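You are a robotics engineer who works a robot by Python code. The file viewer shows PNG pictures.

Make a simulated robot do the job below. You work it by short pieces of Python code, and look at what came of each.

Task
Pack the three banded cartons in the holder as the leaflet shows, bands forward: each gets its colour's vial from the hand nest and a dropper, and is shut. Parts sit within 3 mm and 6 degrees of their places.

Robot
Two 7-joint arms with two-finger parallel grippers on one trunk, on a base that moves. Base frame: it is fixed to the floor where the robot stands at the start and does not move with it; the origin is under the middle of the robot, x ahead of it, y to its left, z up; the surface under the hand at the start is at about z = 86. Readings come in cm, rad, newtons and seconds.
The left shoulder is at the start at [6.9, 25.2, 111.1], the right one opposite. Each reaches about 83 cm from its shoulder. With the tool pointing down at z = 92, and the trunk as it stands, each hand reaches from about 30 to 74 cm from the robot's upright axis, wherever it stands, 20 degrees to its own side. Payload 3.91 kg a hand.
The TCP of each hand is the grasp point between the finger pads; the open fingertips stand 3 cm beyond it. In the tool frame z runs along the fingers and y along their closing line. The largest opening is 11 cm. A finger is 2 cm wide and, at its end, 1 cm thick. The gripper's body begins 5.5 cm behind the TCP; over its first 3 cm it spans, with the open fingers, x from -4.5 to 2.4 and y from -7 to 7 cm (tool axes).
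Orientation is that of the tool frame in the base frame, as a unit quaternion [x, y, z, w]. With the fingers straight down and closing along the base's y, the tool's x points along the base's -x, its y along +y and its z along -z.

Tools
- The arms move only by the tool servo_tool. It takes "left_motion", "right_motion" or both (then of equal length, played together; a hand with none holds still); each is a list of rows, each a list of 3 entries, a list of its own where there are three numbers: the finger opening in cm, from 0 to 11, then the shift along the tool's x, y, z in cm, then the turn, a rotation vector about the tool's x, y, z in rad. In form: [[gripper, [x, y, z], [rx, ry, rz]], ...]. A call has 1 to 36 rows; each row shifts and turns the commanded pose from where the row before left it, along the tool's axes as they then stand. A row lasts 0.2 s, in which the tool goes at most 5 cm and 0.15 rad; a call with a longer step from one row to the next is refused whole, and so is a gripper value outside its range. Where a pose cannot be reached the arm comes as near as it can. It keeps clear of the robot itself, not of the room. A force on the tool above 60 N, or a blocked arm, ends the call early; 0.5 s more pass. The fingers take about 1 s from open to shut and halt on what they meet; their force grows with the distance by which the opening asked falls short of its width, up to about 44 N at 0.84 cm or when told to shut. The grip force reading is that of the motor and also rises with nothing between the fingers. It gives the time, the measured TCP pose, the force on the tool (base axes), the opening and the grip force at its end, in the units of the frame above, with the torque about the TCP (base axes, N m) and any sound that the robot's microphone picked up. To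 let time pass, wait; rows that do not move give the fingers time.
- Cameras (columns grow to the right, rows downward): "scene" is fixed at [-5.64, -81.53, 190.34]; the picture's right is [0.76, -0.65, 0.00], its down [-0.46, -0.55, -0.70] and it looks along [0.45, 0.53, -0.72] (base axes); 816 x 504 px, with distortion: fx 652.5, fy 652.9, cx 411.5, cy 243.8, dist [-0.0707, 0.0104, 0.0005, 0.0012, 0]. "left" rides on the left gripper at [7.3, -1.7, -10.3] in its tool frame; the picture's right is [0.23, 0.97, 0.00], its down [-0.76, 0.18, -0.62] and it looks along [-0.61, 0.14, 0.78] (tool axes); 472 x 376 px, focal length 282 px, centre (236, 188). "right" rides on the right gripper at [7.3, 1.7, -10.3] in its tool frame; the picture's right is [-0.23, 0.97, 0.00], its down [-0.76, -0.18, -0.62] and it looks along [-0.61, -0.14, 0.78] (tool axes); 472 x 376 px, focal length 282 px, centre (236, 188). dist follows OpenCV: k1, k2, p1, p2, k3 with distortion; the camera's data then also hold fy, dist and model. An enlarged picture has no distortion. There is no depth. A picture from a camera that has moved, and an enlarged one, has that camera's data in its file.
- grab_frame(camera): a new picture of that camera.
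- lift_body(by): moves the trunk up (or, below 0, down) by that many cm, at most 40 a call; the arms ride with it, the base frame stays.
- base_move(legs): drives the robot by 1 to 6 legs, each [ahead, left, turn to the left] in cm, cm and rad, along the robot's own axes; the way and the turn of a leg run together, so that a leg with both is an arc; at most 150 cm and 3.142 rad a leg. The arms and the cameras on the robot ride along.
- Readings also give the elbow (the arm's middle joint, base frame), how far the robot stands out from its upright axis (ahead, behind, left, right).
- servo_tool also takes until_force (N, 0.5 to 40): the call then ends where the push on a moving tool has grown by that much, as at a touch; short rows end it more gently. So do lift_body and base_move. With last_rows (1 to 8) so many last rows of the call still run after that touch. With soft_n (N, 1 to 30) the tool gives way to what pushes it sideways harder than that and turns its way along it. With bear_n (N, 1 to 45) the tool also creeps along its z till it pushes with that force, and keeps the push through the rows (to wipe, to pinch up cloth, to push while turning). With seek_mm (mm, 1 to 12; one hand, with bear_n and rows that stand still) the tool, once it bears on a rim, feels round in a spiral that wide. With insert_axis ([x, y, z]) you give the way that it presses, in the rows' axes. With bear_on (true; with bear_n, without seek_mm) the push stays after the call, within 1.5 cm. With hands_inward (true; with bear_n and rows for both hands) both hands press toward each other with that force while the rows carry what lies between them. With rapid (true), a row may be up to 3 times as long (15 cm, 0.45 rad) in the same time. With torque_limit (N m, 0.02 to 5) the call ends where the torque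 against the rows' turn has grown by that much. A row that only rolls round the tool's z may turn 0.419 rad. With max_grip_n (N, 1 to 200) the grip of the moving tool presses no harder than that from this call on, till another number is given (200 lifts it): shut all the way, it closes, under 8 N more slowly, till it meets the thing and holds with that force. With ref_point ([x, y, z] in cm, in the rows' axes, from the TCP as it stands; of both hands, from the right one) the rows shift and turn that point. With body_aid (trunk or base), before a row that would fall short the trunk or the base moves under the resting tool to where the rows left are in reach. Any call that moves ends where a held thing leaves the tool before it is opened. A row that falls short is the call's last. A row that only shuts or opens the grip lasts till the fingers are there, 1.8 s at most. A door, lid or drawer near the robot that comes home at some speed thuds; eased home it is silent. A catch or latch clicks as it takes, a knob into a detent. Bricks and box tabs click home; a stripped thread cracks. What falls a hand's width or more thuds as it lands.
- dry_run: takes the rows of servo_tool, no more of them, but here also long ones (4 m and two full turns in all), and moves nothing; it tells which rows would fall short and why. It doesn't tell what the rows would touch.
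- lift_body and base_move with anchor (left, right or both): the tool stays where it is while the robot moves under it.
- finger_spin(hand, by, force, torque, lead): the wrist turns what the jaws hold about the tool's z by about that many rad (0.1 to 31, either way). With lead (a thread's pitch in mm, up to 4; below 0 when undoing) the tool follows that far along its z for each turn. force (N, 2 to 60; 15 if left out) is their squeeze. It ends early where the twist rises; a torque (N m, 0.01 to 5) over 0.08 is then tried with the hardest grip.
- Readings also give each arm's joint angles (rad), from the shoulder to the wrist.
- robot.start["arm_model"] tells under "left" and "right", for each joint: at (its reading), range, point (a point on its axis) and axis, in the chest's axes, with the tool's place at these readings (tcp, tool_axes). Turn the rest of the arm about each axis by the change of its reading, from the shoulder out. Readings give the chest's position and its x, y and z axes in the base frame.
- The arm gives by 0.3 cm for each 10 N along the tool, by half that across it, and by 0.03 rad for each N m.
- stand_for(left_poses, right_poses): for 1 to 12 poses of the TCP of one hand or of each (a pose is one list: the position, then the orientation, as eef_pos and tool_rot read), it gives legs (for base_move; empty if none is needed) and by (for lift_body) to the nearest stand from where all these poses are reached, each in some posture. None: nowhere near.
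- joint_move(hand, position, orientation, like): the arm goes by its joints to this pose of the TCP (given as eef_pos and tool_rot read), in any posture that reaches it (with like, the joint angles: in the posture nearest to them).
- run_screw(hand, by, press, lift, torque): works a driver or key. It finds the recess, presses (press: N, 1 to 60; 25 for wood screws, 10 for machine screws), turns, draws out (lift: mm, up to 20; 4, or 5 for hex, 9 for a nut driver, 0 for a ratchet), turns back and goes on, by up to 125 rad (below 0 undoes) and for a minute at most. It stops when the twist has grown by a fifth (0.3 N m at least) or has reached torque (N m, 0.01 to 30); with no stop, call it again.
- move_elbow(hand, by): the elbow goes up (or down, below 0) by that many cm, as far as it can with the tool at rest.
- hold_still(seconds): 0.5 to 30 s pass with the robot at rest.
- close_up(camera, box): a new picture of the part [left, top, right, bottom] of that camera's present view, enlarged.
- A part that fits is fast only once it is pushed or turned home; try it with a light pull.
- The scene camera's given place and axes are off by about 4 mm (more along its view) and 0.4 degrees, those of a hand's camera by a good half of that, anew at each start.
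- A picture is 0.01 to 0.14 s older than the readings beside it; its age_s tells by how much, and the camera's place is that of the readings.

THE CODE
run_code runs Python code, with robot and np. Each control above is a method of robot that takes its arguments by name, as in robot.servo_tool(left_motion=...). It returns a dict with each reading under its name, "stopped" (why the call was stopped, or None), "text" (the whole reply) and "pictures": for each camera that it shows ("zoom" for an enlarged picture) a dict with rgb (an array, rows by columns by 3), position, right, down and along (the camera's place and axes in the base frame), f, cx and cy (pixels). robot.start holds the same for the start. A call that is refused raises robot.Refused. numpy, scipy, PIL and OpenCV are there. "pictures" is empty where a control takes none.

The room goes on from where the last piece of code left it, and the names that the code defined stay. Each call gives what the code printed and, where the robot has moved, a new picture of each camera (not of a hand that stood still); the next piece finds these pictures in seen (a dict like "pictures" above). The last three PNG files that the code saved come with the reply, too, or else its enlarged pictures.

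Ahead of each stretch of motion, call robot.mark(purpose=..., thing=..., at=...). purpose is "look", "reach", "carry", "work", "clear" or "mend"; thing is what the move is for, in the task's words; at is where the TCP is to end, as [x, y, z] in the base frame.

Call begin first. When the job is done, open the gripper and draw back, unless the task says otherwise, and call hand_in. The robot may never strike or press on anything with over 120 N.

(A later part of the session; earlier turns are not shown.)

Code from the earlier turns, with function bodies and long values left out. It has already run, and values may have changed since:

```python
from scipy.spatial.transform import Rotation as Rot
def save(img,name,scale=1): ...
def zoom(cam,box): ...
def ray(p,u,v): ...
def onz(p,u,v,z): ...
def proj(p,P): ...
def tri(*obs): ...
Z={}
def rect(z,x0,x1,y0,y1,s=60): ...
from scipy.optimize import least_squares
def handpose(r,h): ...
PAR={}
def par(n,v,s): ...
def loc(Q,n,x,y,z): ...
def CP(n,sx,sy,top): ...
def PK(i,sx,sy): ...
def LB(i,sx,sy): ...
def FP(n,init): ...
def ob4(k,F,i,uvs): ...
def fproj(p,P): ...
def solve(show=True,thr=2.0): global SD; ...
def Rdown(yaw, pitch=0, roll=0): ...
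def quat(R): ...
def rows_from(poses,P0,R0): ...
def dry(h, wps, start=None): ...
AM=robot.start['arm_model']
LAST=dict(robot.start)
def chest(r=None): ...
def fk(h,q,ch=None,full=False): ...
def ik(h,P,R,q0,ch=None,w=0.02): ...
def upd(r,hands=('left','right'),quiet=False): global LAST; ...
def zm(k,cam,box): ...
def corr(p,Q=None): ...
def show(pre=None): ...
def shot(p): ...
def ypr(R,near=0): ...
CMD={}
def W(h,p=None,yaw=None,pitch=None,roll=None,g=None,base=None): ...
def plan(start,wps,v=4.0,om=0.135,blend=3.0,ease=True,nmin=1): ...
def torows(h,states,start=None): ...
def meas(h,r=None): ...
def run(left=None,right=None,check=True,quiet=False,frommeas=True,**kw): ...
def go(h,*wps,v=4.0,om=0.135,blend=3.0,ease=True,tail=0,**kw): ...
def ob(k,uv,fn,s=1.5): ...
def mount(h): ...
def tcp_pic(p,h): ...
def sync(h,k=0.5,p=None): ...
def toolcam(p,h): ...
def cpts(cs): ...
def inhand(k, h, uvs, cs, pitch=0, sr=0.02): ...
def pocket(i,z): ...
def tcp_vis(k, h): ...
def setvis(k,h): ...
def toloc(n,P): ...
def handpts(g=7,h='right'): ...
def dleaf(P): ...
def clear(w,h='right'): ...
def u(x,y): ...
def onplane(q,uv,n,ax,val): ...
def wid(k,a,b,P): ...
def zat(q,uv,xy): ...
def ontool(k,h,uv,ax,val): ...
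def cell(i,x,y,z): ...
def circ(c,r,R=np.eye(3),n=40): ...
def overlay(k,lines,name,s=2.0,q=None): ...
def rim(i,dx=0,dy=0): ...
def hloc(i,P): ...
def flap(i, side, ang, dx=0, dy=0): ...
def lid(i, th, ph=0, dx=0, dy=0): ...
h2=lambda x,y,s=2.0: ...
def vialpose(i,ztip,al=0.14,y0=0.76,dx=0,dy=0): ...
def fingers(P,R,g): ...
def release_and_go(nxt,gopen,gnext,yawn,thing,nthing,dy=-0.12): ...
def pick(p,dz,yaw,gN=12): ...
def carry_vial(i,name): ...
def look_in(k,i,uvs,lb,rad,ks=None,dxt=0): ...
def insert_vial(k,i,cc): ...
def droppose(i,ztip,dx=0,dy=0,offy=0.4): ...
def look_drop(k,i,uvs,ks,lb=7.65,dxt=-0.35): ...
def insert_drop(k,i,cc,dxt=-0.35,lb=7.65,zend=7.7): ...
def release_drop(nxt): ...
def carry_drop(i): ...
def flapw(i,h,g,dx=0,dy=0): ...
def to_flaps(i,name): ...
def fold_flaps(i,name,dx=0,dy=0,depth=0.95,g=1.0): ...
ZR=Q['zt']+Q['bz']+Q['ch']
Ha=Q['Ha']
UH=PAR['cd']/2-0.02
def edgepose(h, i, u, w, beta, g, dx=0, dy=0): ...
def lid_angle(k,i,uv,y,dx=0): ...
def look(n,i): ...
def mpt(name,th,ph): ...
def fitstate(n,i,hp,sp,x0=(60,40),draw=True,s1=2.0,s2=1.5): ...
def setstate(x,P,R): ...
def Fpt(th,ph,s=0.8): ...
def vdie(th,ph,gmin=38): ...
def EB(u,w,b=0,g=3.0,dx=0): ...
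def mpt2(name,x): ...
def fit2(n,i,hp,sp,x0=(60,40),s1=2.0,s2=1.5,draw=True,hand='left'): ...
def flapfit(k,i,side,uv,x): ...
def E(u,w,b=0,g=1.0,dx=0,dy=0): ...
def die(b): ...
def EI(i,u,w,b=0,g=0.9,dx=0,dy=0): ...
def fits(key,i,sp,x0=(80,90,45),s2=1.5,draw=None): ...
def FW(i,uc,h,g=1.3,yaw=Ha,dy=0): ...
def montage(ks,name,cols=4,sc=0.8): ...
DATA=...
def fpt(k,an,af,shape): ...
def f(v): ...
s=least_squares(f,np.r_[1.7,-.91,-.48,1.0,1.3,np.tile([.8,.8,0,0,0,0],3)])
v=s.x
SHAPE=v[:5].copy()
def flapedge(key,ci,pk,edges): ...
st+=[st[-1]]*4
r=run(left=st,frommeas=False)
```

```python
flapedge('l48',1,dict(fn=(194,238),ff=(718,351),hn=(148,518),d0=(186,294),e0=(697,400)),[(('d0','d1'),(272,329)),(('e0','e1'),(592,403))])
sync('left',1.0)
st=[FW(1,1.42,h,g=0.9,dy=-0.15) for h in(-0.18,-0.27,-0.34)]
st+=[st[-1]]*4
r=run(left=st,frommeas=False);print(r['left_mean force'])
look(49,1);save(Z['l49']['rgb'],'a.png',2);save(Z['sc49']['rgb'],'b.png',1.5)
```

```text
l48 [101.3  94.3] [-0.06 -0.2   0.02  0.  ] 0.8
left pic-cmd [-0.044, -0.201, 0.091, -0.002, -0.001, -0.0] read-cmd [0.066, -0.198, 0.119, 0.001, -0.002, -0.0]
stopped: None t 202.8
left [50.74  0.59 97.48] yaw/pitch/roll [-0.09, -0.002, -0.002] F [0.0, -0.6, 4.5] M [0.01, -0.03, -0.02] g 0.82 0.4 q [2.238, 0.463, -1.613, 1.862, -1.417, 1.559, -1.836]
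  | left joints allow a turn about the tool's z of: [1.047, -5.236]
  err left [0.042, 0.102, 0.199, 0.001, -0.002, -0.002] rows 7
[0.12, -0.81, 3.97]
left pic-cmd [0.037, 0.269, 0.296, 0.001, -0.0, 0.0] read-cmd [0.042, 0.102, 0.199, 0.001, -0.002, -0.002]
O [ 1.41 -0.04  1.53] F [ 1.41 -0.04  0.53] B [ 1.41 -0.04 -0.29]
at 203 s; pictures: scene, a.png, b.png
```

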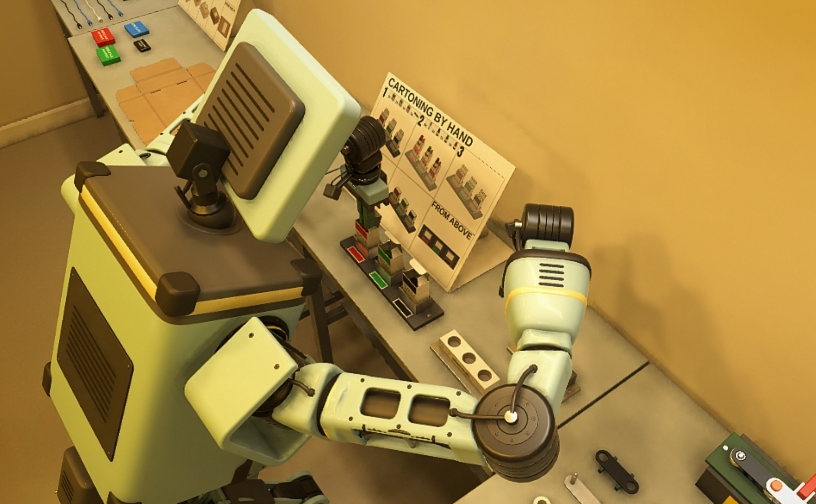

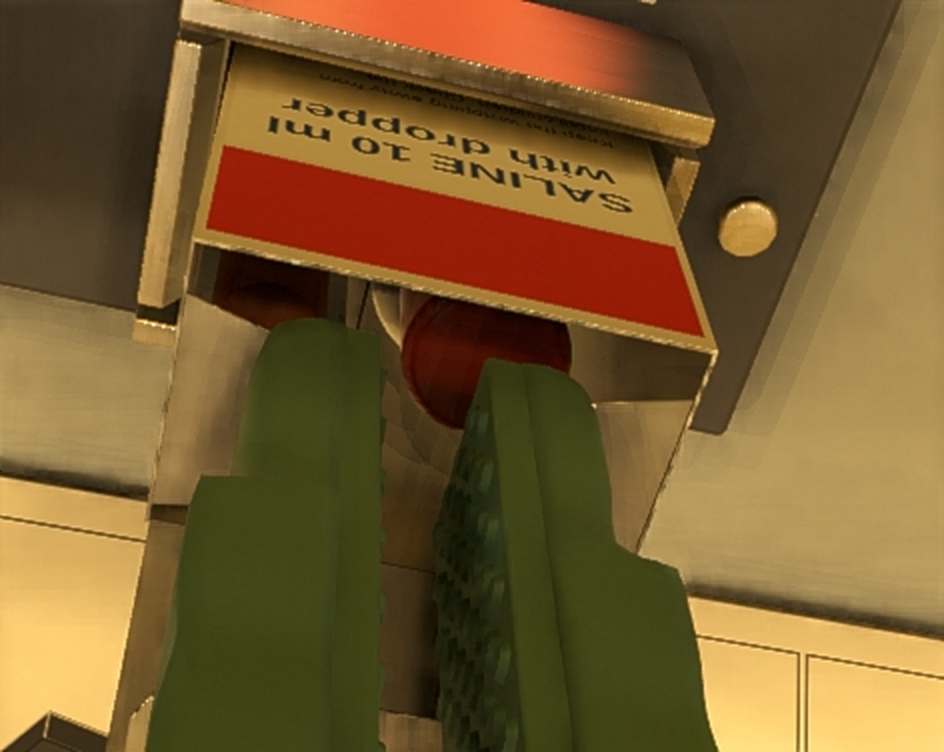

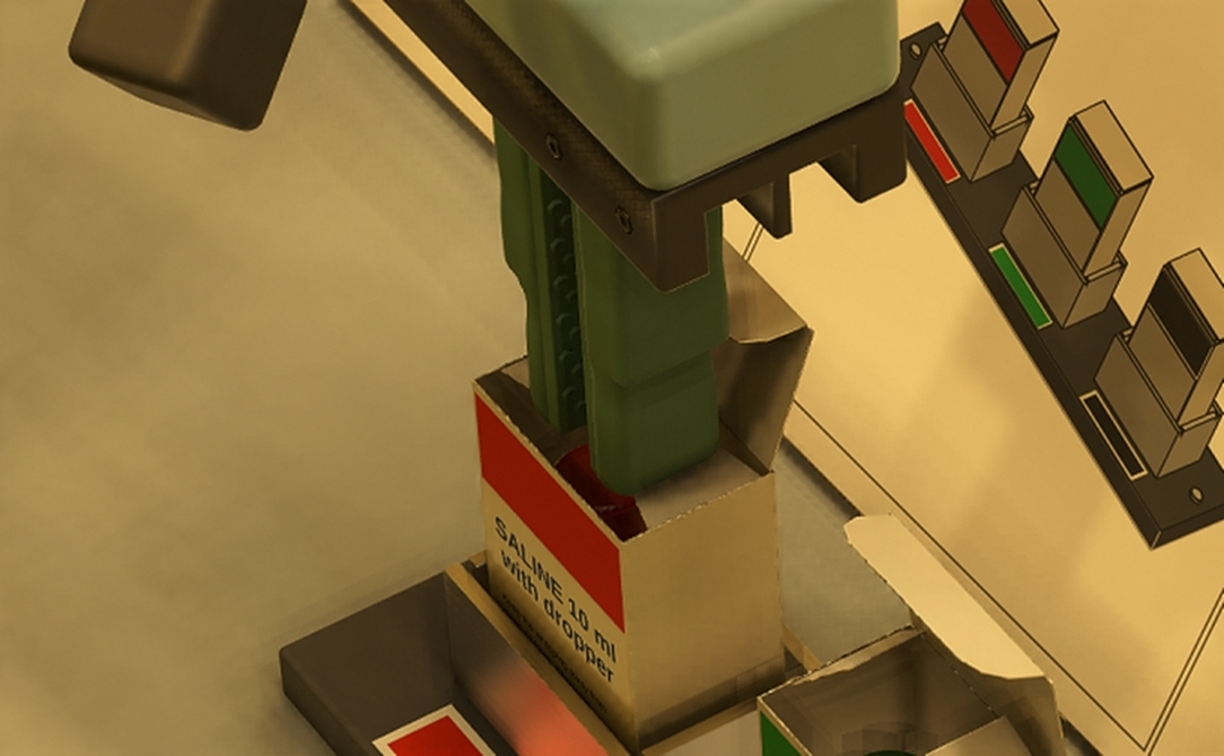

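```python
st=[FW(1,1.42,h,g=0.9,dy=-0.2) for h in np.r_[-0.2,-0.05,np.arange(0.1,1.1,0.14),1.25,1.5]]
robot.mark(purpose='clear',thing='red carton side flaps',at=st[-1][:3].tolist())
r=run(left=st,frommeas=False)
look(50,1);save(Z['l50']['rgb'],'a.png',2);save(Z['sc50']['rgb'],'b.png',1.5)
```

```text
stopped: None t 205.6
left [50.71  0.58 99.21] yaw/pitch/roll [-0.09, -0.004, -0.0] F [0.4, -0.6, 0.7] M [-0.01, -0.02, -0.01] g 0.81 0.0 q [2.26, 0.461, -1.592, 1.854, -1.391, 1.585, -1.841]
  | left joints allow a turn about the tool's z of: [1.047, -5.236]
  err left [0.017, 0.142, 0.089, 0.001, -0.004, -0.0] rows 12
left pic-cmd [-0.026, 0.261, 0.011, -0.001, -0.001, 0.002] read-cmd [0.017, 0.142, 0.089, 0.001, -0.004, -0.0]
O [1.47 1.51 1.47] F [1.47 1.51 0.47] B [ 1.47  1.51 -0.34]
at 206 s; pictures: scene, left, a.png, b.png
```

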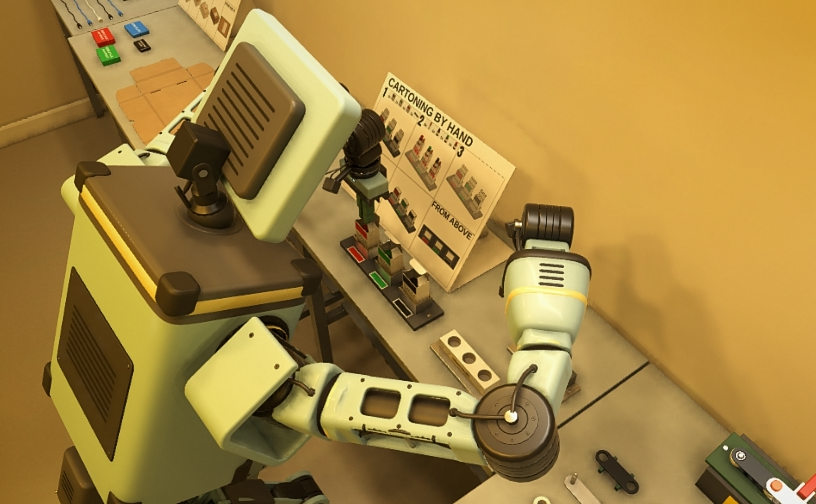

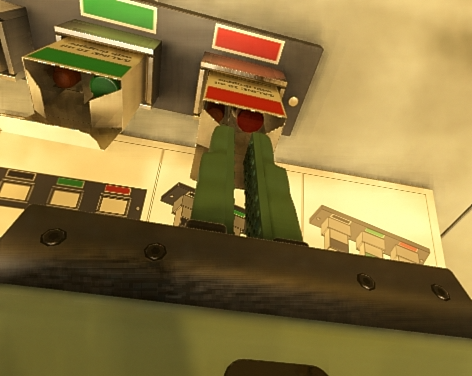

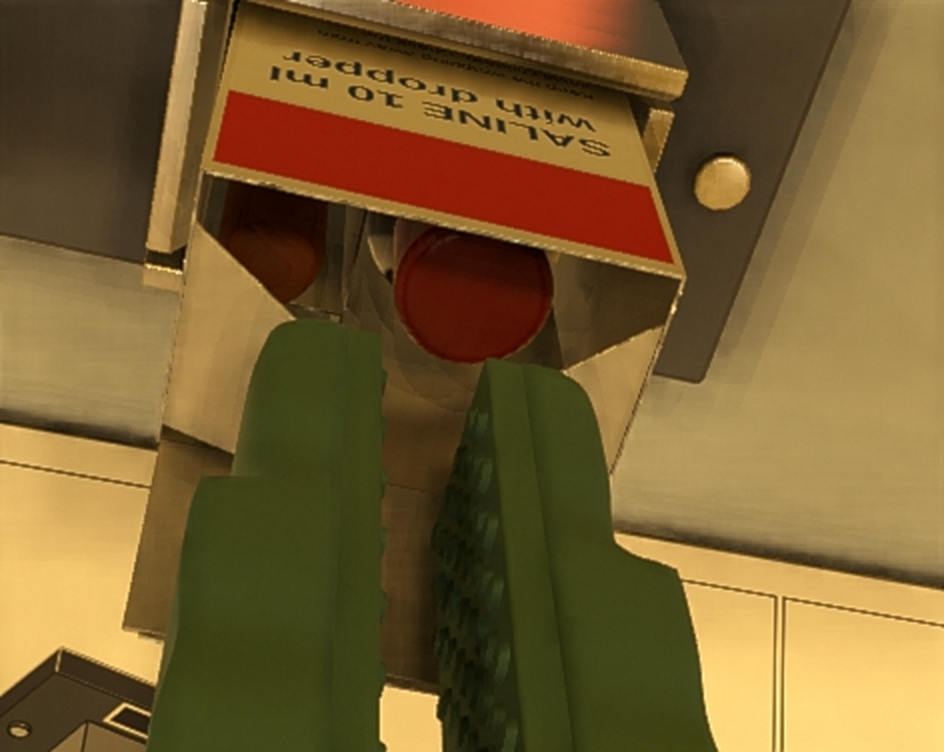

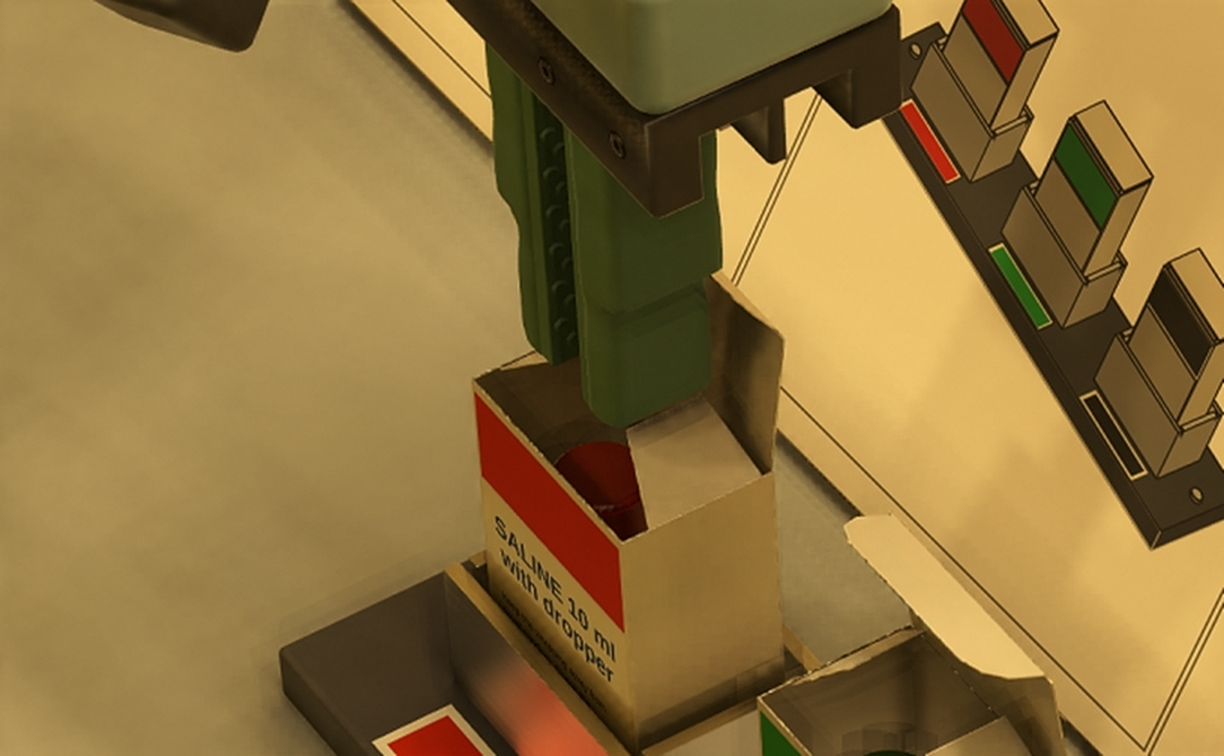

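```python
flapedge('l50',1,dict(fn=(203,169),ff=(685,277),hn=(161,438),d0=(197,222),e0=(665,326)),[(('d0','d1'),(296,318)),(('e0','e1'),(562,372))])
zm('lg50','left',[10,40,150,152]);save(Z['lg50']['rgb'],'a.png',2)
zm('lr50','left',[180,80,300,176]);save(Z['lr50']['rgb'],'b.png',2)
```

```text
l50 [54.8 54.4] [-0.04  0.09  0.   -0.  ] 1.0
at 206 s; pictures: a.png, b.png
```

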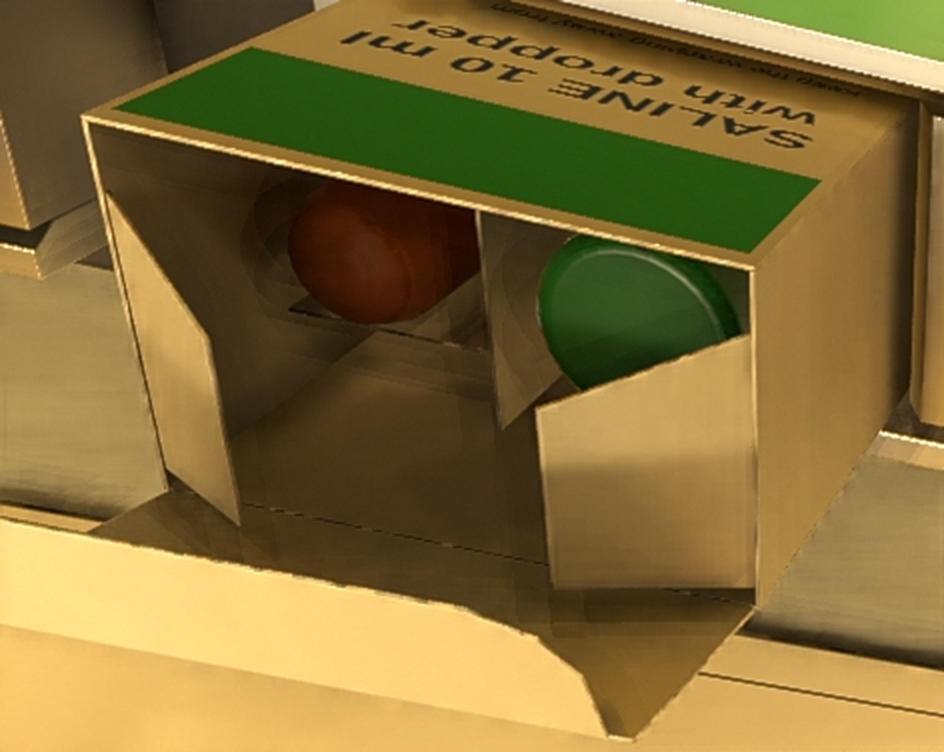

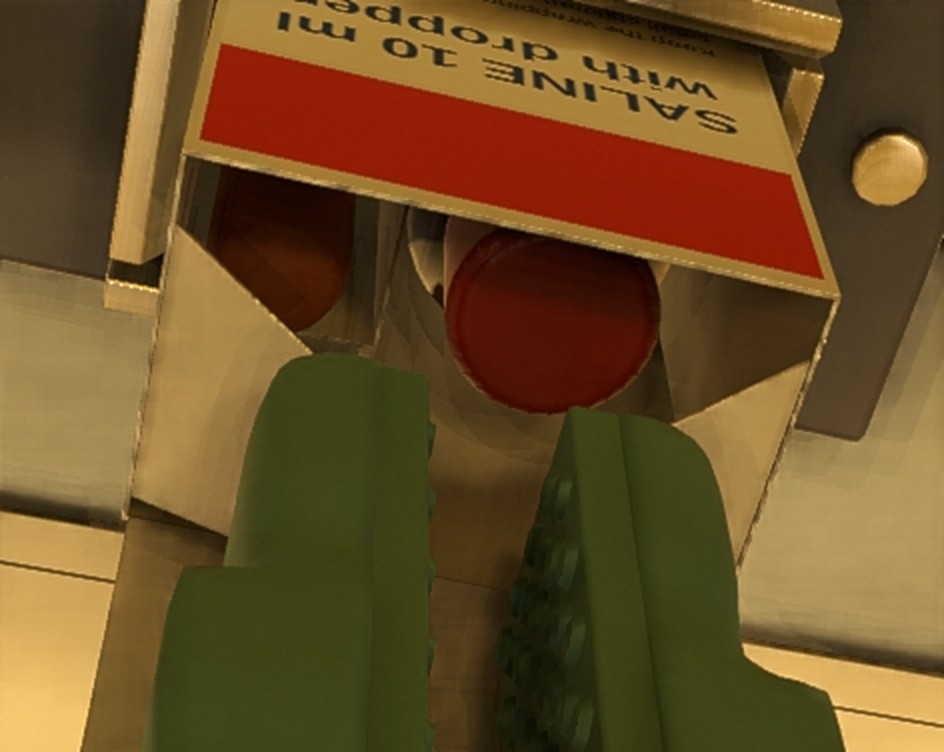

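```python
DATA['lg50']=(0,dict(fn=(83,117),ff=(753,266),hn=(167,488),hf=(757,606),d0=(107,190),d1=(208,336),d2=(240,526),d3=(166,468),e0=(750,335),e1=(536,408),e2=(553,587),e3=(755,589)))
def f(v):
    r=[];shape=v[:5]
    for n,(key,(ci,pk)) in enumerate(DATA.items()):
        y=v[5+6*n:11+6*n];q=corr(Z[key])
        for k,uv in pk.items():
            p=Rot.from_rotvec([0,0,y[5]]).apply(fpt(k,y[0],y[1],shape))+y[2:5]
            r.append(fproj(q,cell(ci,p[0],p[1],ZR+p[2]))-h2(*uv,2.0))
        r.append([(y[1]-y[0])/2,y[5]/0.02,y[4]/0.1])
    r.append((v[11:13]-v[23:25])/0.002)
    return np.concatenate(r)
s=least_squares(f,np.r_[1.7,-.91,-.48,1.0,1.3,np.tile([.8,.8,0,0,0,0],4)]);v=s.x
print(v[:5].round(2),np.abs(s.fun).max())
for n,k in enumerate(DATA): print(k,np.degrees(v[5+6*n:7+6*n]).round(1),v[7+6*n:11+6*n].round(2))
print(s.fun.round(1))
SHAPE=v[:5].copy()
flapedge('l50',1,dict(fn=(203,169),ff=(685,277),hn=(161,438),d0=(197,222),e0=(665,326)),[(('d0','d1'),(296,318)),(('e0','e1'),(562,372))])
flapedge('l48',1,dict(fn=(194,238),ff=(718,351),hn=(148,518),d0=(186,294),e0=(697,400)),[(('d0','d1'),(272,329)),(('e0','e1'),(592,403))])
for a in(35,40,45,50,55,60,65,70,75,80):
    ar=np.radians(a);th=np.arctan2(SHAPE[0]*np.cos(ar),UH-SHAPE[3]);print(a,np.degrees(th).round(1),(np.cos(th)*np.sin(ar)/np.sqrt(np.cos(ar)**2+(np.sin(ar)*np.sin(th))**2)).round(2))
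```

```text
[ 1.64 -0.93 -0.48  1.04  1.3 ] 6.438123265650631
l37 [43.6 43.6] [ 0.17 -0.08  0.01  0.01]
l41 [46.9 48.1] [-0.18  0.1  -0.17  0.01]
l43 [37.7 40.8] [ 0.07  0.11 -0.08  0.01]
lg50 [46.9 48.1] [-0.12  0.02  0.   -0.  ]
[ 1.1  0.5 -0.9 -1.3 -0.8  1.4  0.5  1.1  0.9 -1.  -1.  -0.6  0.   0.3  0.1 -0.   0.7 -2.8 -0.8  3.   0.4  0.9  1.2 -0.7  0.2 -3.7 -1.2 -0.7 -1.2
  1.9  0.2  1.9  0.6  0.   0.7 -1.7  0.3  0.3 -1.5  0.5  0.1  0.4 -0.  -0.1 -1.6 -1.6 -0.7 -0.6 -1.8  0.1  6.4  0.6  0.7  0.6 -2.1  0.3  0.   0.3
 -0.8  0.9  0.1 -0.4  1.2 -0.4 -1.6  0.4 -1.  -1.5  0.8 -1.3  0.9  1.5  1.  -0.7 -0.8  0.3 -0.   0.9 -0.5  0.5  0.7  0.  -1.3  0.  -0.2  0.  -0.1
 -0.1]
l50 [53.4 53.4] [-0.04  0.09 -0.   -0.  ] 0.8
l48 [98.5 92.2] [-0.06 -0.2   0.02  0.  ] 0.5
35 73.4 0.17
40 72.3 0.2
45 70.9 0.24
50 69.2 0.28
55 66.9 0.34
60 63.9 0.41
65 60.0 0.51
70 54.4 0.65
75 46.6 0.89
80 35.4 1.35
at 206 s; pictures: none, as the robot has not moved
```

```python
sync('left',1.0)
tg=EI(1,0.45,4.25,dy=0.05)
st=plan(CMD['left'],[FW(1,3.1,1.9,0.9,Ha+0.15),FW(1,3.2,4.4,0.9,Ha+0.6),FW(1,1.2,4.6,0.9,Ha+1.3),tg],v=1.5,om=0.14,blend=0.8)
robot.mark(purpose='reach',thing='red carton lid',at=st[-1][:3].tolist())
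r=run(left=st,frommeas=False)
look(51,1);save(Z['l51']['rgb'],'a.png',2);save(Z['sc51']['rgb'],'b.png',1.5)
```

```text
left pic-cmd [-0.026, 0.261, 0.011, -0.001, -0.001, 0.002] read-cmd [0.017, 0.142, 0.089, 0.001, -0.004, -0.0]
stopped: None t 208.7
left [ 52.2    0.36 101.85] yaw/pitch/roll [1.475, -0.001, 0.001] F [-0.8, -0.6, -0.2] M [0.01, 0.04, 0.01] g 0.81 0.0 q [2.386, 0.435, -1.681, 1.775, -1.286, 1.538, -0.346]
  | left joints allow a turn about the tool's z of: [2.618, -3.665]
  err left [0.07, -0.198, -0.021, -0.005, -0.001, 0.001] rows 13
left pic-cmd [0.103, -0.084, 0.003, -0.002, -0.001, -0.001] read-cmd [0.07, -0.198, -0.021, -0.005, -0.001, 0.001]
O [ 1.29  4.25 -0.02] F [ 0.29  4.25 -0.03] B [-0.52  4.25 -0.03]
at 209 s; pictures: scene, left, a.png, b.png
```

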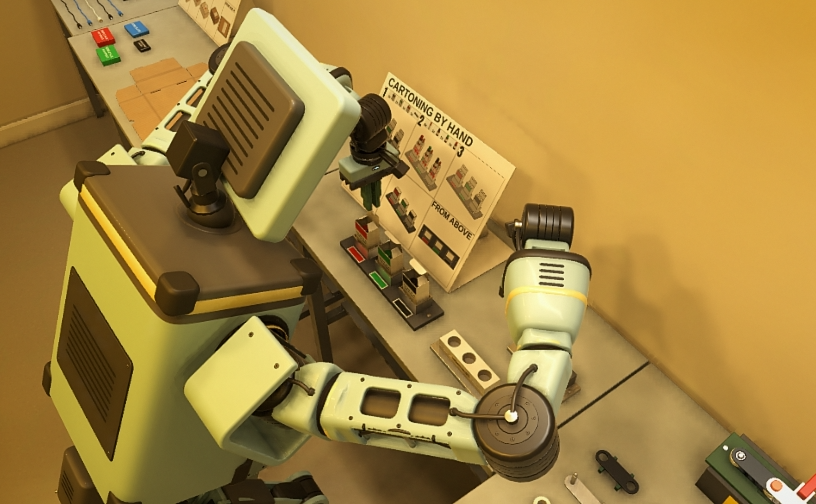

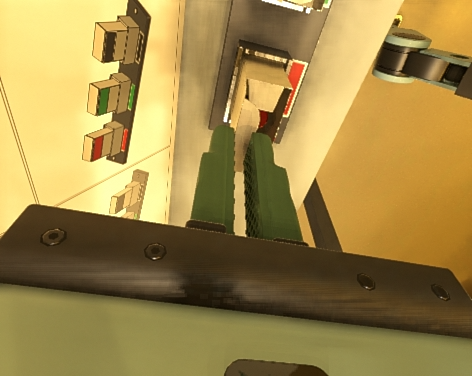

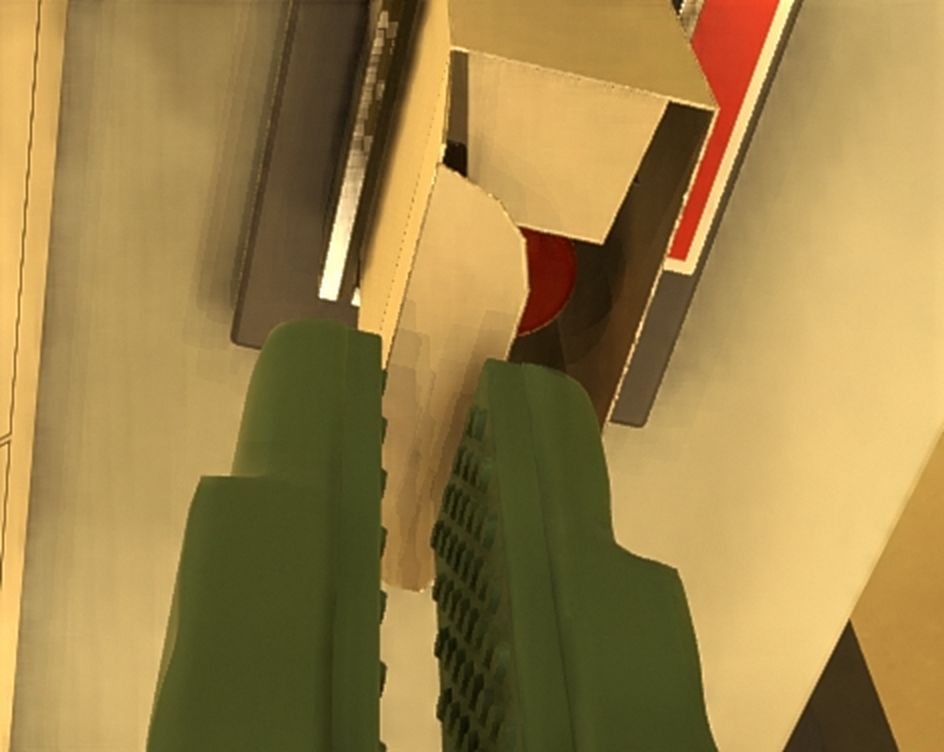

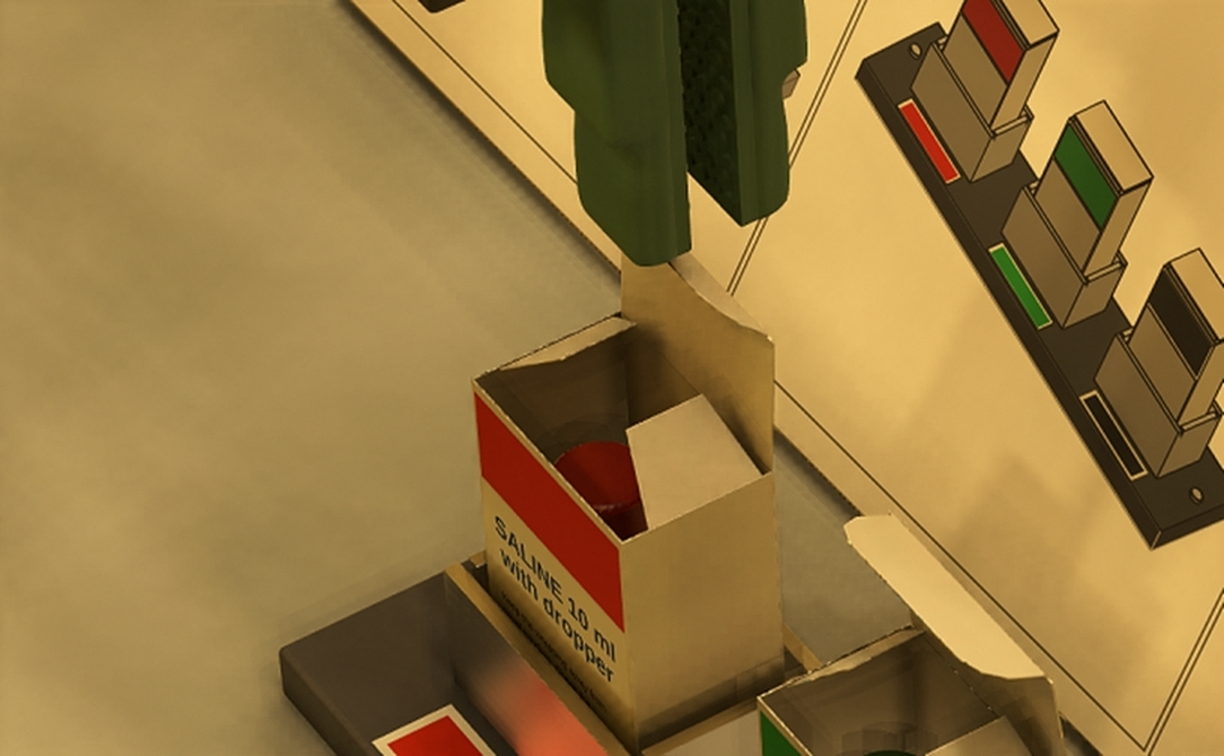

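```python
sync('left',1.0);G=0.81
pts=[(0.38,3.9),(0.7,3.58),(1.1,3.33),(1.48,3.1),(1.78,2.88)]+[tuple(Fpt(*a)) for a in[(67,72),(67,83),(66.5,93)]]+[vdie(66,101)[:2],vdie(65,107)[:2]]
print(np.round(pts,2))
st=[EI(1,u+0.03,w,dy=0.05) for u,w in pts];st+=[st[-1]]*3
robot.mark(purpose='work',thing='red carton lid',at=st[-1][:3].tolist())
r=run(left=st,frommeas=False);print(r['left_mean force'])
look(52,1);save(Z['l52']['rgb'],'a.png',2);save(Z['sc52']['rgb'],'b.png',1.5)
```

```text
left pic-cmd [0.103, -0.084, 0.003, -0.002, -0.001, -0.001] read-cmd [0.07, -0.198, -0.021, -0.005, -0.001, 0.001]
[[0.38 3.9 ]
 [0.7  3.58]
 [1.1  3.33]
 [1.48 3.1 ]
 [1.78 2.88]
 [1.92 2.57]
 [1.89 2.42]
 [1.86 2.28]
 [1.78 2.19]
 [1.78 2.09]]
stopped: None t 211.3
left [ 50.76   0.79 100.04] yaw/pitch/roll [1.483, -0.003, -0.006] F [-1.6, -0.9, 10.0] M [-0.05, -0.04, -0.01] g 0.78 0.1 q [2.393, 0.457, -1.716, 1.852, -1.299, 1.491, -0.295]
  | left joints allow a turn about the tool's z of: [2.618, -3.665]
  | heard: thud
  err left [-0.012, 0.108, 0.331, 0.004, -0.003, -0.006] rows 13
[-1.47, 0.24, 10.56]
left pic-cmd [-0.035, 0.072, 0.285, 0.004, 0.0, -0.005] read-cmd [-0.012, 0.108, 0.331, 0.004, -0.003, -0.006]
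O [2.78 2.36 0.11] F [1.78 2.37 0.12] B [1.   2.37 0.12]
at 211 s; pictures: scene, left, a.png, b.png
```

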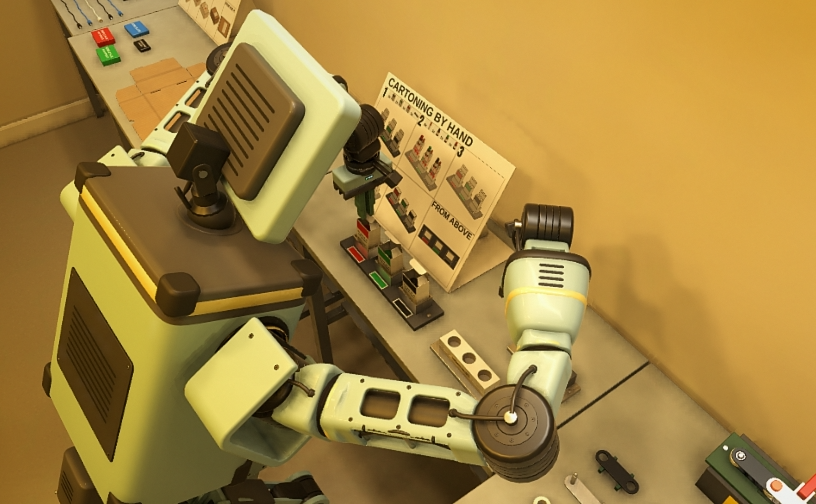

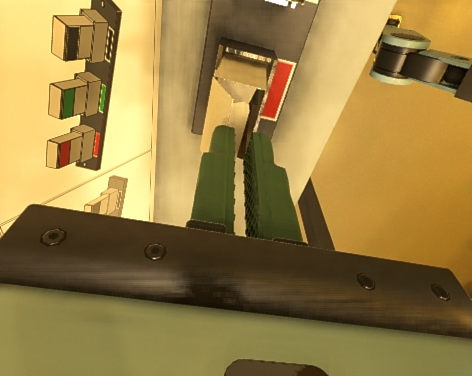

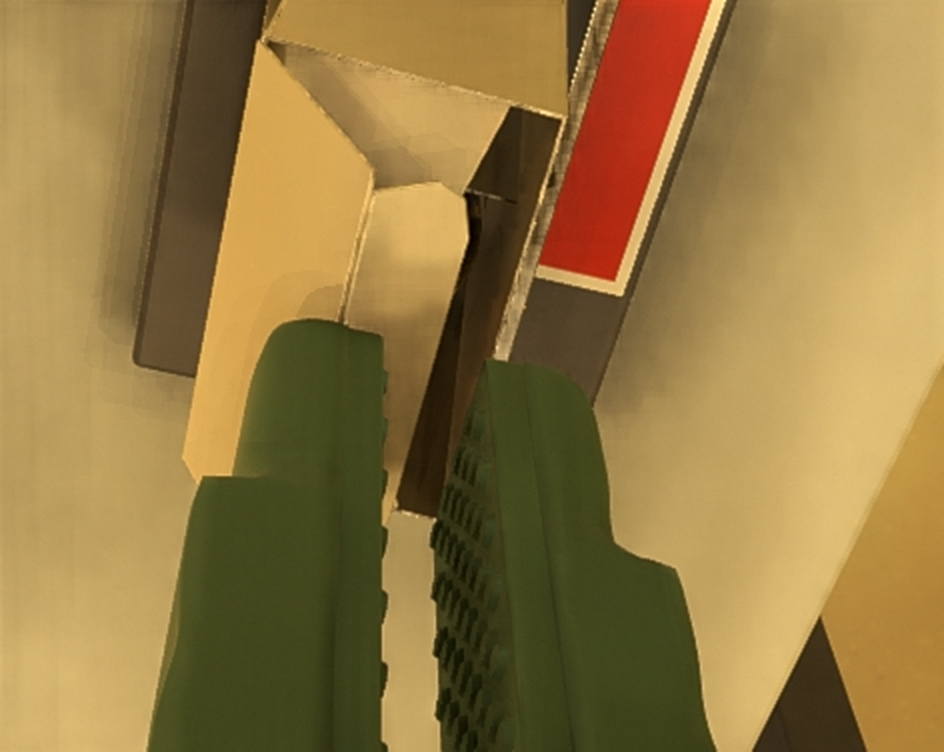

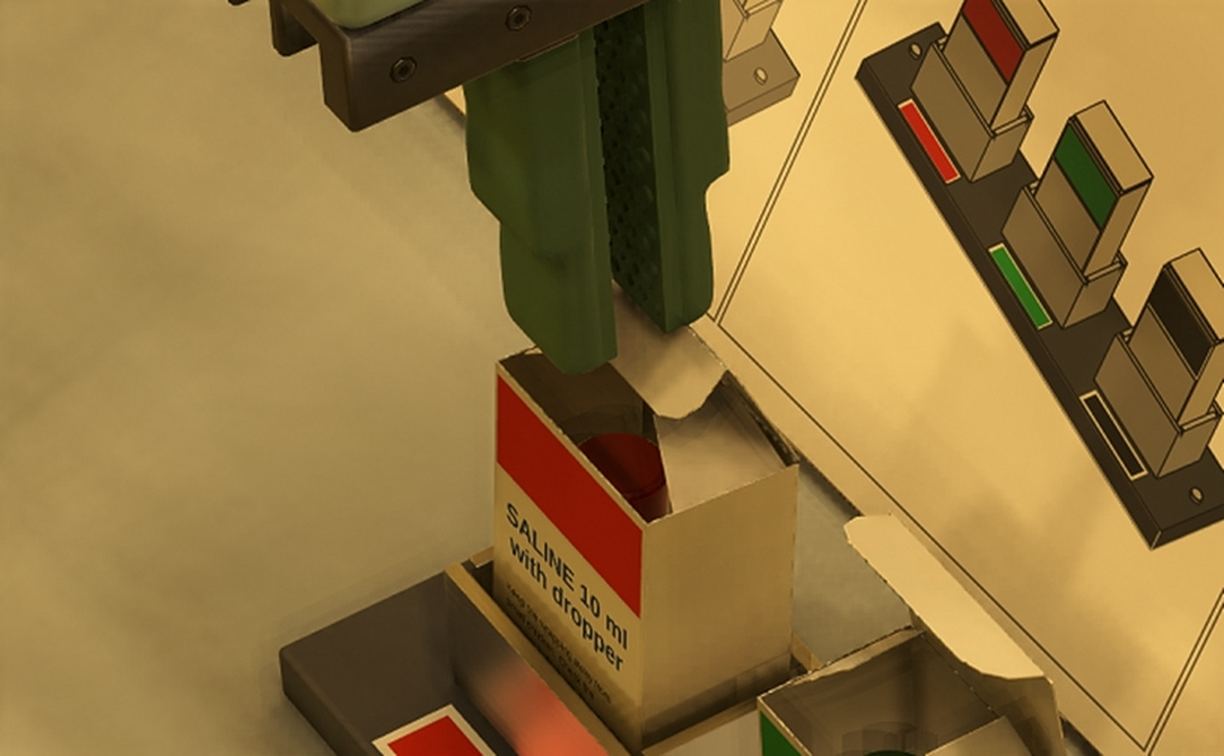

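```python
hp=dict(hn=(262,40),fn=(563,117),cn=(374,168),t0=(374,190),t1=(441,183),t2=(466,198),t3=(468,241),d0=(511,105),d1=(463,196),hf=(182,458))
sp=dict(fn=(645,523),hn=(797,464),ff=(497,361),cn=(728,371),t1=(699,408),t2=(678,418),d1=(655,418))
x,P,R=fit2(52,1,hp,sp,x0=(66,110))
```

```text
theta 67.3 phi 112.4 flap 14.7 tilt 1.1 carton [0.42 0.08 0.05] cam [-0.21  0.1   0.03] res 8.6
O [3.  2.4] F [2.  2.4] B [1.22 2.41] hn [-0.4   0.03] fn [2.53 0.08] cn [0.68 2.69] t3 [1.67 1.72] (pocket frame)
at 211 s; pictures: a.png, b.png
```

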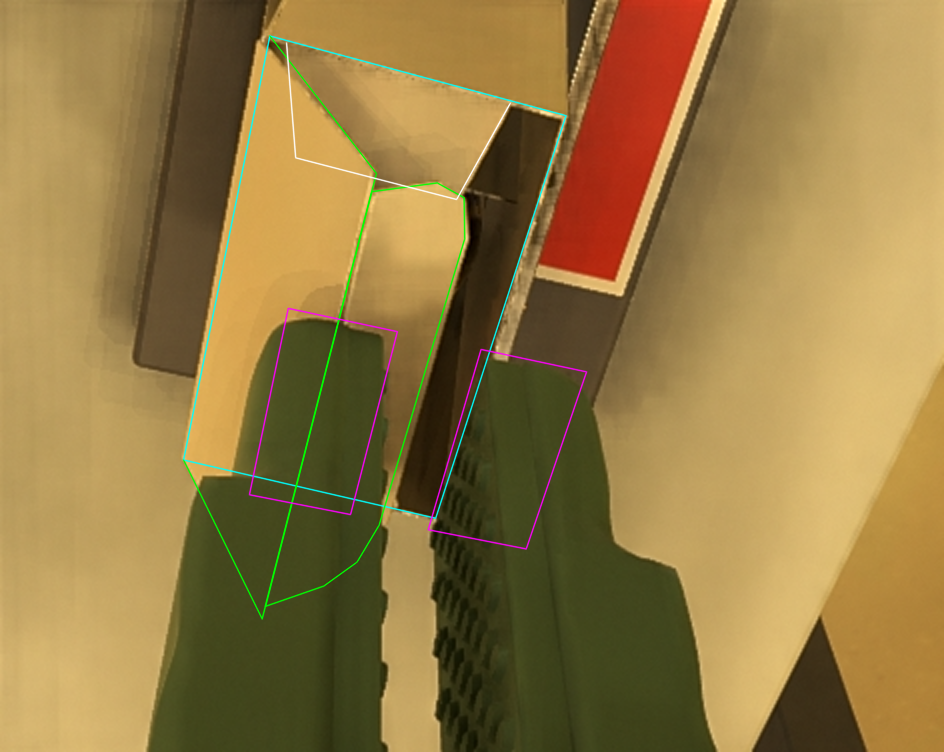

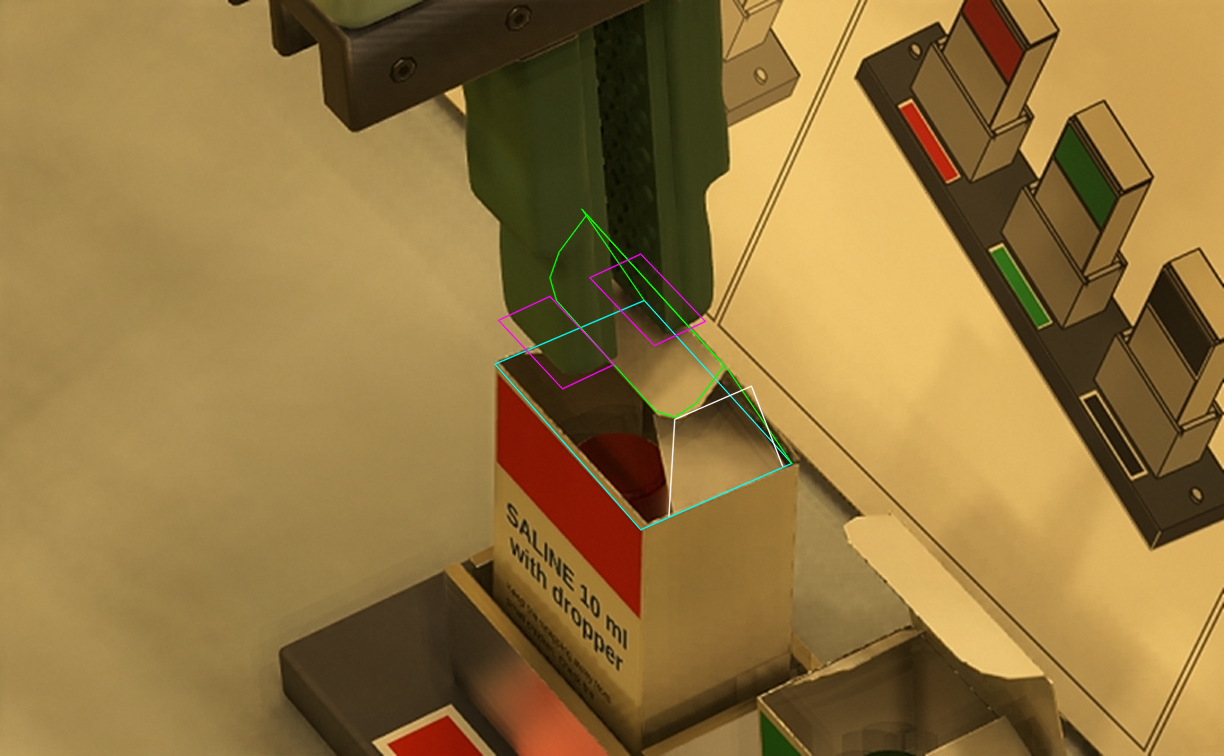

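```python
print(r['text'])
for k in('left','right'):
    print(k,[j['range'] for j in AM[k]['joints']] if 'joints' in AM[k] else AM[k])
def Rh(delta=0,up=True,yaw=Ha):
    z=np.array([np.cos(yaw)*np.cos(delta),np.sin(yaw)*np.cos(delta),-np.sin(delta)])
    y=np.array([np.sin(yaw),-np.cos(yaw),0])*(1 if up else -1)
    return np.c_[np.cross(y,z),y,z]
for up in(True,False):
    R_=Rh(0,up);ps=[list(cell(i_,UH-1.6-3,0,ZR+1.2))+list(Rot.from_matrix(R_).as_quat()) for i_ in(1,0,-1)]
    ps+=[list(cell(i_,UH-6-3,0,ZR+3))+list(Rot.from_matrix(R_).as_quat()) for i_ in(1,0,-1)]
    lp=[list(EI(i_,u,w)[:3])+list(Rot.from_matrix(Rdown(Ha+np.pi/2,0,0)).as_quat()) for i_ in(1,0,-1) for u,w in((-2,4),(1.2,0))]
    print(up,robot.stand_for(left_poses=lp,right_poses=ps)['text'])
```

```text
time_s: 211.3
left_eef_pos: [50.76, 0.79, 100.04]
left_tool_rot: [-0.675, 0.737, -0.003, 0.001]
left_ft_force: [-1.6, -0.9, 10.0]
left_mean force: [-1.47, 0.24, 10.56]
left_moment: [-0.05, -0.04, -0.01]
left_gripper_width: 0.78
left_grasp_force: 0.1
left_joint angles: [2.393, 0.457, -1.716, 1.852, -1.299, 1.491, -0.295]
left_elbow: [41.39, 30.21, 120.74]
right_eef_pos: [52.92, -42.05, 104.78]
right_tool_rot: [0.739, 0.674, 0.0, -0.001]
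right_ft_force: [0.1, 0.0, 0.3]
right_mean force: [0.12, -0.09, 0.36]
right_moment: [-0.02, 0.0, 0.0]
right_gripper_width: 1.97
right_grasp_force: 0.1
right_joint angles: [2.484, 1.08, -1.717, 1.815, -1.33, 1.735, -0.738]
right_elbow: [28.69, -60.44, 118.15]
left joints allow a turn about the tool's z of: [2.618, -3.665]
trunk travel left (down, up): [-37.7, 13.7]
robot x, y, heading: [5.03, -6.7, 0.0]
stands out: [53.8, 29.9, 43.5, 60.2]
chest position: [10.07, -7.05, 112.25]
chest axes: [[0.8766, 0.0, -0.4812], [0.0, 1.0, 0.0], [0.4812, 0.0, 0.8766]]
heard: thud
left {'at': [2.62393, 0.21188, -1.35822, 1.42175, -1.05645, 1.93766, -1.77448], 'range': [[-1.15192, 2.96706], [-0.40143, 2.56563], [-2.56563, 2.56563], [0.03491, 2.51327], [-2.86234, 2.86234], [-2.00713, 2.00713], [-3.00197, 3.00197]], 'point': [[2.0, 18.2, 0.0], [2.0, 25.2, 0.0], [6.83, 27.3, 8.48], [17.86, 29.33, 29.12], [19.24, 21.4, 35.51], [19.06, 2.31, 43.99], [21.73, 2.31, 39.19]], 'axis': [[0.0, -1.0, 0.0], [-0.8689, 0.0, 0.4949], [-0.4839, -0.2104, -0.8495], [0.8713, -0.2063, -0.4452], [0.0088, 0.9138, -0.4062], [0.8558, 0.2032, 0.4758], [-0.486, 0.0006, 0.8739]], 'slides': [False, False, False, False, False, False, False], 'tcp': [28.29, 2.3, 27.39], 'tool_axes': [[-0.8739, -0.001, -0.486], [-0.0005, 1.0, -0.001], [0.486, -0.0006, -0.8739]]}
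right {'at': [0.66061, 1.97344, 0.39532, 2.04692, -0.93951, 1.83417, -2.52793], 'range': [[-1.15192, 2.96706], [-0.40143, 2.56563], [-2.56563, 2.56563], [0.03491, 2.51327], [-2.86234, 2.86234], [-2.00713, 2.00713], [-3.00197, 3.00197]], 'point': [[2.0, -18.2, 0.0], [2.0, -25.2, 0.0], [-0.4, -34.39, 3.09], [-4.47, -55.36, 12.84], [1.14, -52.15, 20.82], [12.94, -40.53, 33.57], [15.6, -40.53, 28.76]], 'axis': [[0.0, -1.0, 0.0], [-0.7897, 0.0, -0.6136], [-0.2405, -0.92, 0.3095], [-0.8251, 0.3617, 0.4341], [0.5646, 0.5559, 0.6101], [-0.5037, 0.8177, -0.2789], [0.4843, 0.0, -0.8749]], 'slides': [False, False, False, False, False, False, False], 'tcp': [22.14, -40.54, 16.94], 'tool_axes': [[-0.8749, 0.0001, -0.4843], [0.0001, 1.0, 0.0], [0.4843, 0.0, -0.8749]]}
True legs: [[0.0, 0.0, -0.262]]
by: 10.0
False legs: [[0.0, 15.0, 0.0], [0.0, 0.0, -0.524]]
by: 0.0
at 211 s; pictures: scene
```

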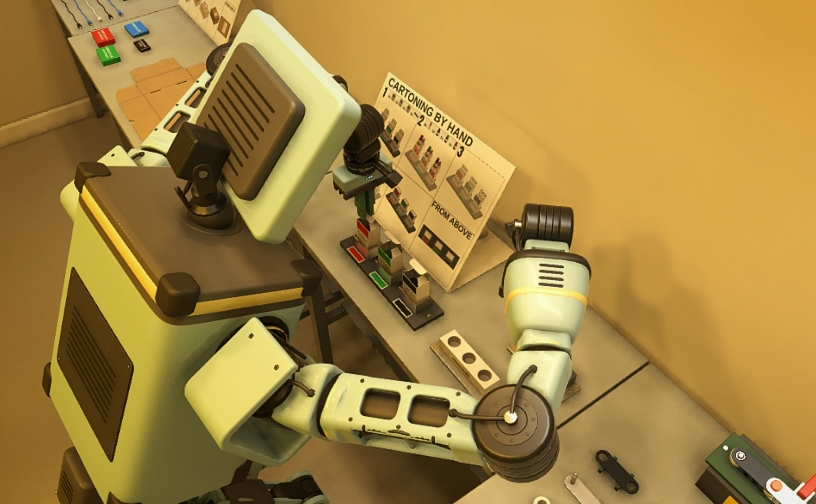

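```python
qR=np.array(LAST['right_joint angles']);qL=np.array(LAST['left_joint angles'])
cp,cR=chest()
rng=np.random.default_rng(0)
lo,hi=np.array(AM['right']['range']).T
def sols(h,P,R,ch,n=30):
    out=[]
    for k in range(n):
        q,e=ik(h,P,R,rng.uniform(lo,hi),ch,w=0.002)
        if e<0.15:
            p,_,pts,_=fk(h,q,ch,True);out.append((np.minimum(q-lo,hi-q).min(),q,pts[3],pts[5]))
    return sorted(out,key=lambda t:-t[0])
for back in(0,10):
  for up in(True,False):
    for i_ in(1,-1):
        S=sols('right',cell(i_,UH-1.6-3,0,ZR+1.2),Rh(0,up),(cp-[back,0,0],cR),16)
        print('back',back,'up',up,'i',i_,len(S))
        for m,q,e,w_ in S[:4]: print('   ',round(m,2),q.round(2),'elbow',e.round(0),'wrist',w_.round(0))
```

```text
back 0 up True i 1 4
    0.14 [ 1.21 -0.09 -1.49  1.92  2.21  1.87  1.17] elbow [ 33. -26.  86.] wrist [29.  3. 96.]
    0.05 [ 0.45 -0.35 -1.01  1.92  1.67  1.07  0.87] elbow [ 12. -18.  81.] wrist [29.  3. 96.]
    0.05 [ 0.45 -0.35 -1.01  1.92 -1.48 -1.07 -2.27] elbow [ 12. -18.  81.] wrist [29.  3. 96.]
    0.05 [ 0.45 -0.35 -1.01  1.92 -1.48 -1.07 -2.27] elbow [ 12. -18.  81.] wrist [29.  3. 96.]
back 0 up True i -1 5
    0.07 [ 0.26 -0.01 -0.74  2.45 -1.12 -0.93 -2.49] elbow [  6. -30.  78.] wrist [ 27. -15.  96.]
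    0.07 [ 1.05  0.45 -1.38  2.45  2.18  1.77  1.13] elbow [ 29. -44.  85.] wrist [ 27. -15.  96.]
    0.07 [ 0.5   0.21 -0.92  2.45  2.03  1.24  0.82] elbow [ 14. -37.  78.] wrist [ 27. -15.  96.]
    0.05 [-0.01 -0.35 -0.59  2.45 -0.98 -0.52 -2.84] elbow [ -1. -19.  83.] wrist [ 27. -15.  96.]
back 0 up False i 1 7
    0.2 [ 0.76 -0.2  -1.19  1.92  1.87  1.43 -2.19] elbow [ 21. -23.  81.] wrist [29.  3. 96.]
    0.16 [ 0.65 -0.24 -1.12  1.92  1.8   1.31 -2.23] elbow [ 18. -22.  80.] wrist [29.  3. 96.]
    0.05 [ 1.31 -0.08 -1.56  1.92 -0.84 -1.96  1.25] elbow [ 36. -27.  89.] wrist [29.  3. 96.]
    0.05 [ 1.31 -0.08 -1.56  1.92 -0.84 -1.96  1.25] elbow [ 36. -27.  89.] wrist [29.  3. 96.]
back 0 up False i -1 11
    0.07 [ 0.28  0.01 -0.76  2.45 -1.12 -0.95  0.66] elbow [  7. -31.  78.] wrist [ 27. -15.  96.]
    0.07 [ 0.35  0.08 -0.8   2.45 -1.12 -1.05  0.71] elbow [  9. -33.  78.] wrist [ 27. -15.  96.]
    0.07 [ 0.64  0.3  -1.03  2.45 -1.08 -1.39  0.9 ] elbow [ 18. -40.  79.] wrist [ 27. -15.  96.]
    0.07 [ 0.66  0.31 -1.04  2.45 -1.08 -1.41  0.91] elbow [ 18. -40.  79.] wrist [ 27. -15.  96.]
back 10 up True i 1 10
    0.34 [ 1.3  -0.06 -1.34  1.71 -0.79 -1.64 -1.87] elbow [ 26. -27.  89.] wrist [29.  3. 96.]
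    0.33 [ 1.27 -0.07 -1.32  1.71 -0.81 -1.62 -1.89] elbow [ 25. -27.  88.] wrist [29.  3. 96.]
    0.31 [ 1.2  -0.09 -1.26  1.71 -0.88 -1.56 -1.94] elbow [ 24. -26.  87.] wrist [29.  3. 96.]
    0.22 [ 1.51 -0.03 -1.53  1.71 -0.58 -1.79 -1.7 ] elbow [ 30. -28.  94.] wrist [29.  3. 96.]
back 10 up True i -1 8
    0.3 [ 0.62  0.06 -0.66  2.21 -0.9  -1.04 -2.41] elbow [  8. -32.  78.] wrist [ 27. -15.  96.]
    0.3 [ 0.7   0.16 -0.74  2.21  2.25  1.14  0.83] elbow [ 11. -35.  79.] wrist [ 27. -15.  96.]
    0.26 [ 0.49 -0.14 -0.53  2.21 -0.89 -0.84 -2.61] elbow [  4. -26.  78.] wrist [ 27. -15.  96.]
    0.2 [ 1.61  0.52 -1.66  2.21 -0.51 -1.81 -1.56] elbow [ 29. -46.  97.] wrist [ 27. -15.  96.]
back 10 up False i 1 9
    0.27 [ 1.09 -0.13 -1.15  1.71 -0.98 -1.46  1.12] elbow [ 21. -25.  85.] wrist [29.  3. 96.]
    0.21 [ 0.98 -0.19 -1.05  1.71 -1.07 -1.35  1.05] elbow [ 18. -23.  83.] wrist [29.  3. 96.]
    0.2 [ 0.95 -0.2  -1.03  1.71  2.05  1.32 -2.11] elbow [ 17. -23.  83.] wrist [29.  3. 96.]
    0.14 [ 0.86 -0.26 -0.95  1.71 -1.17 -1.21  0.98] elbow [ 15. -21.  82.] wrist [29.  3. 96.]
back 10 up False i -1 5
    0.3 [ 1.15  0.46 -1.2   2.21  2.4   1.55 -1.92] elbow [ 22. -44.  87.] wrist [ 27. -15.  96.]
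    0.15 [ 1.71  0.5  -1.76  2.21 -0.45 -1.85  1.66] elbow [ 30. -46. 100.] wrist [ 27. -15.  96.]
    0.05 [ 1.88  0.46 -1.93  2.21  2.81  1.92 -1.32] elbow [ 32. -45. 104.] wrist [ 27. -15.  96.]
    0.05 [ 0.37 -0.35 -0.41  2.21 -0.81 -0.64  0.28] elbow [  1. -20.  80.] wrist [ 27. -15.  96.]
at 211 s; pictures: none, as the robot has not moved
```

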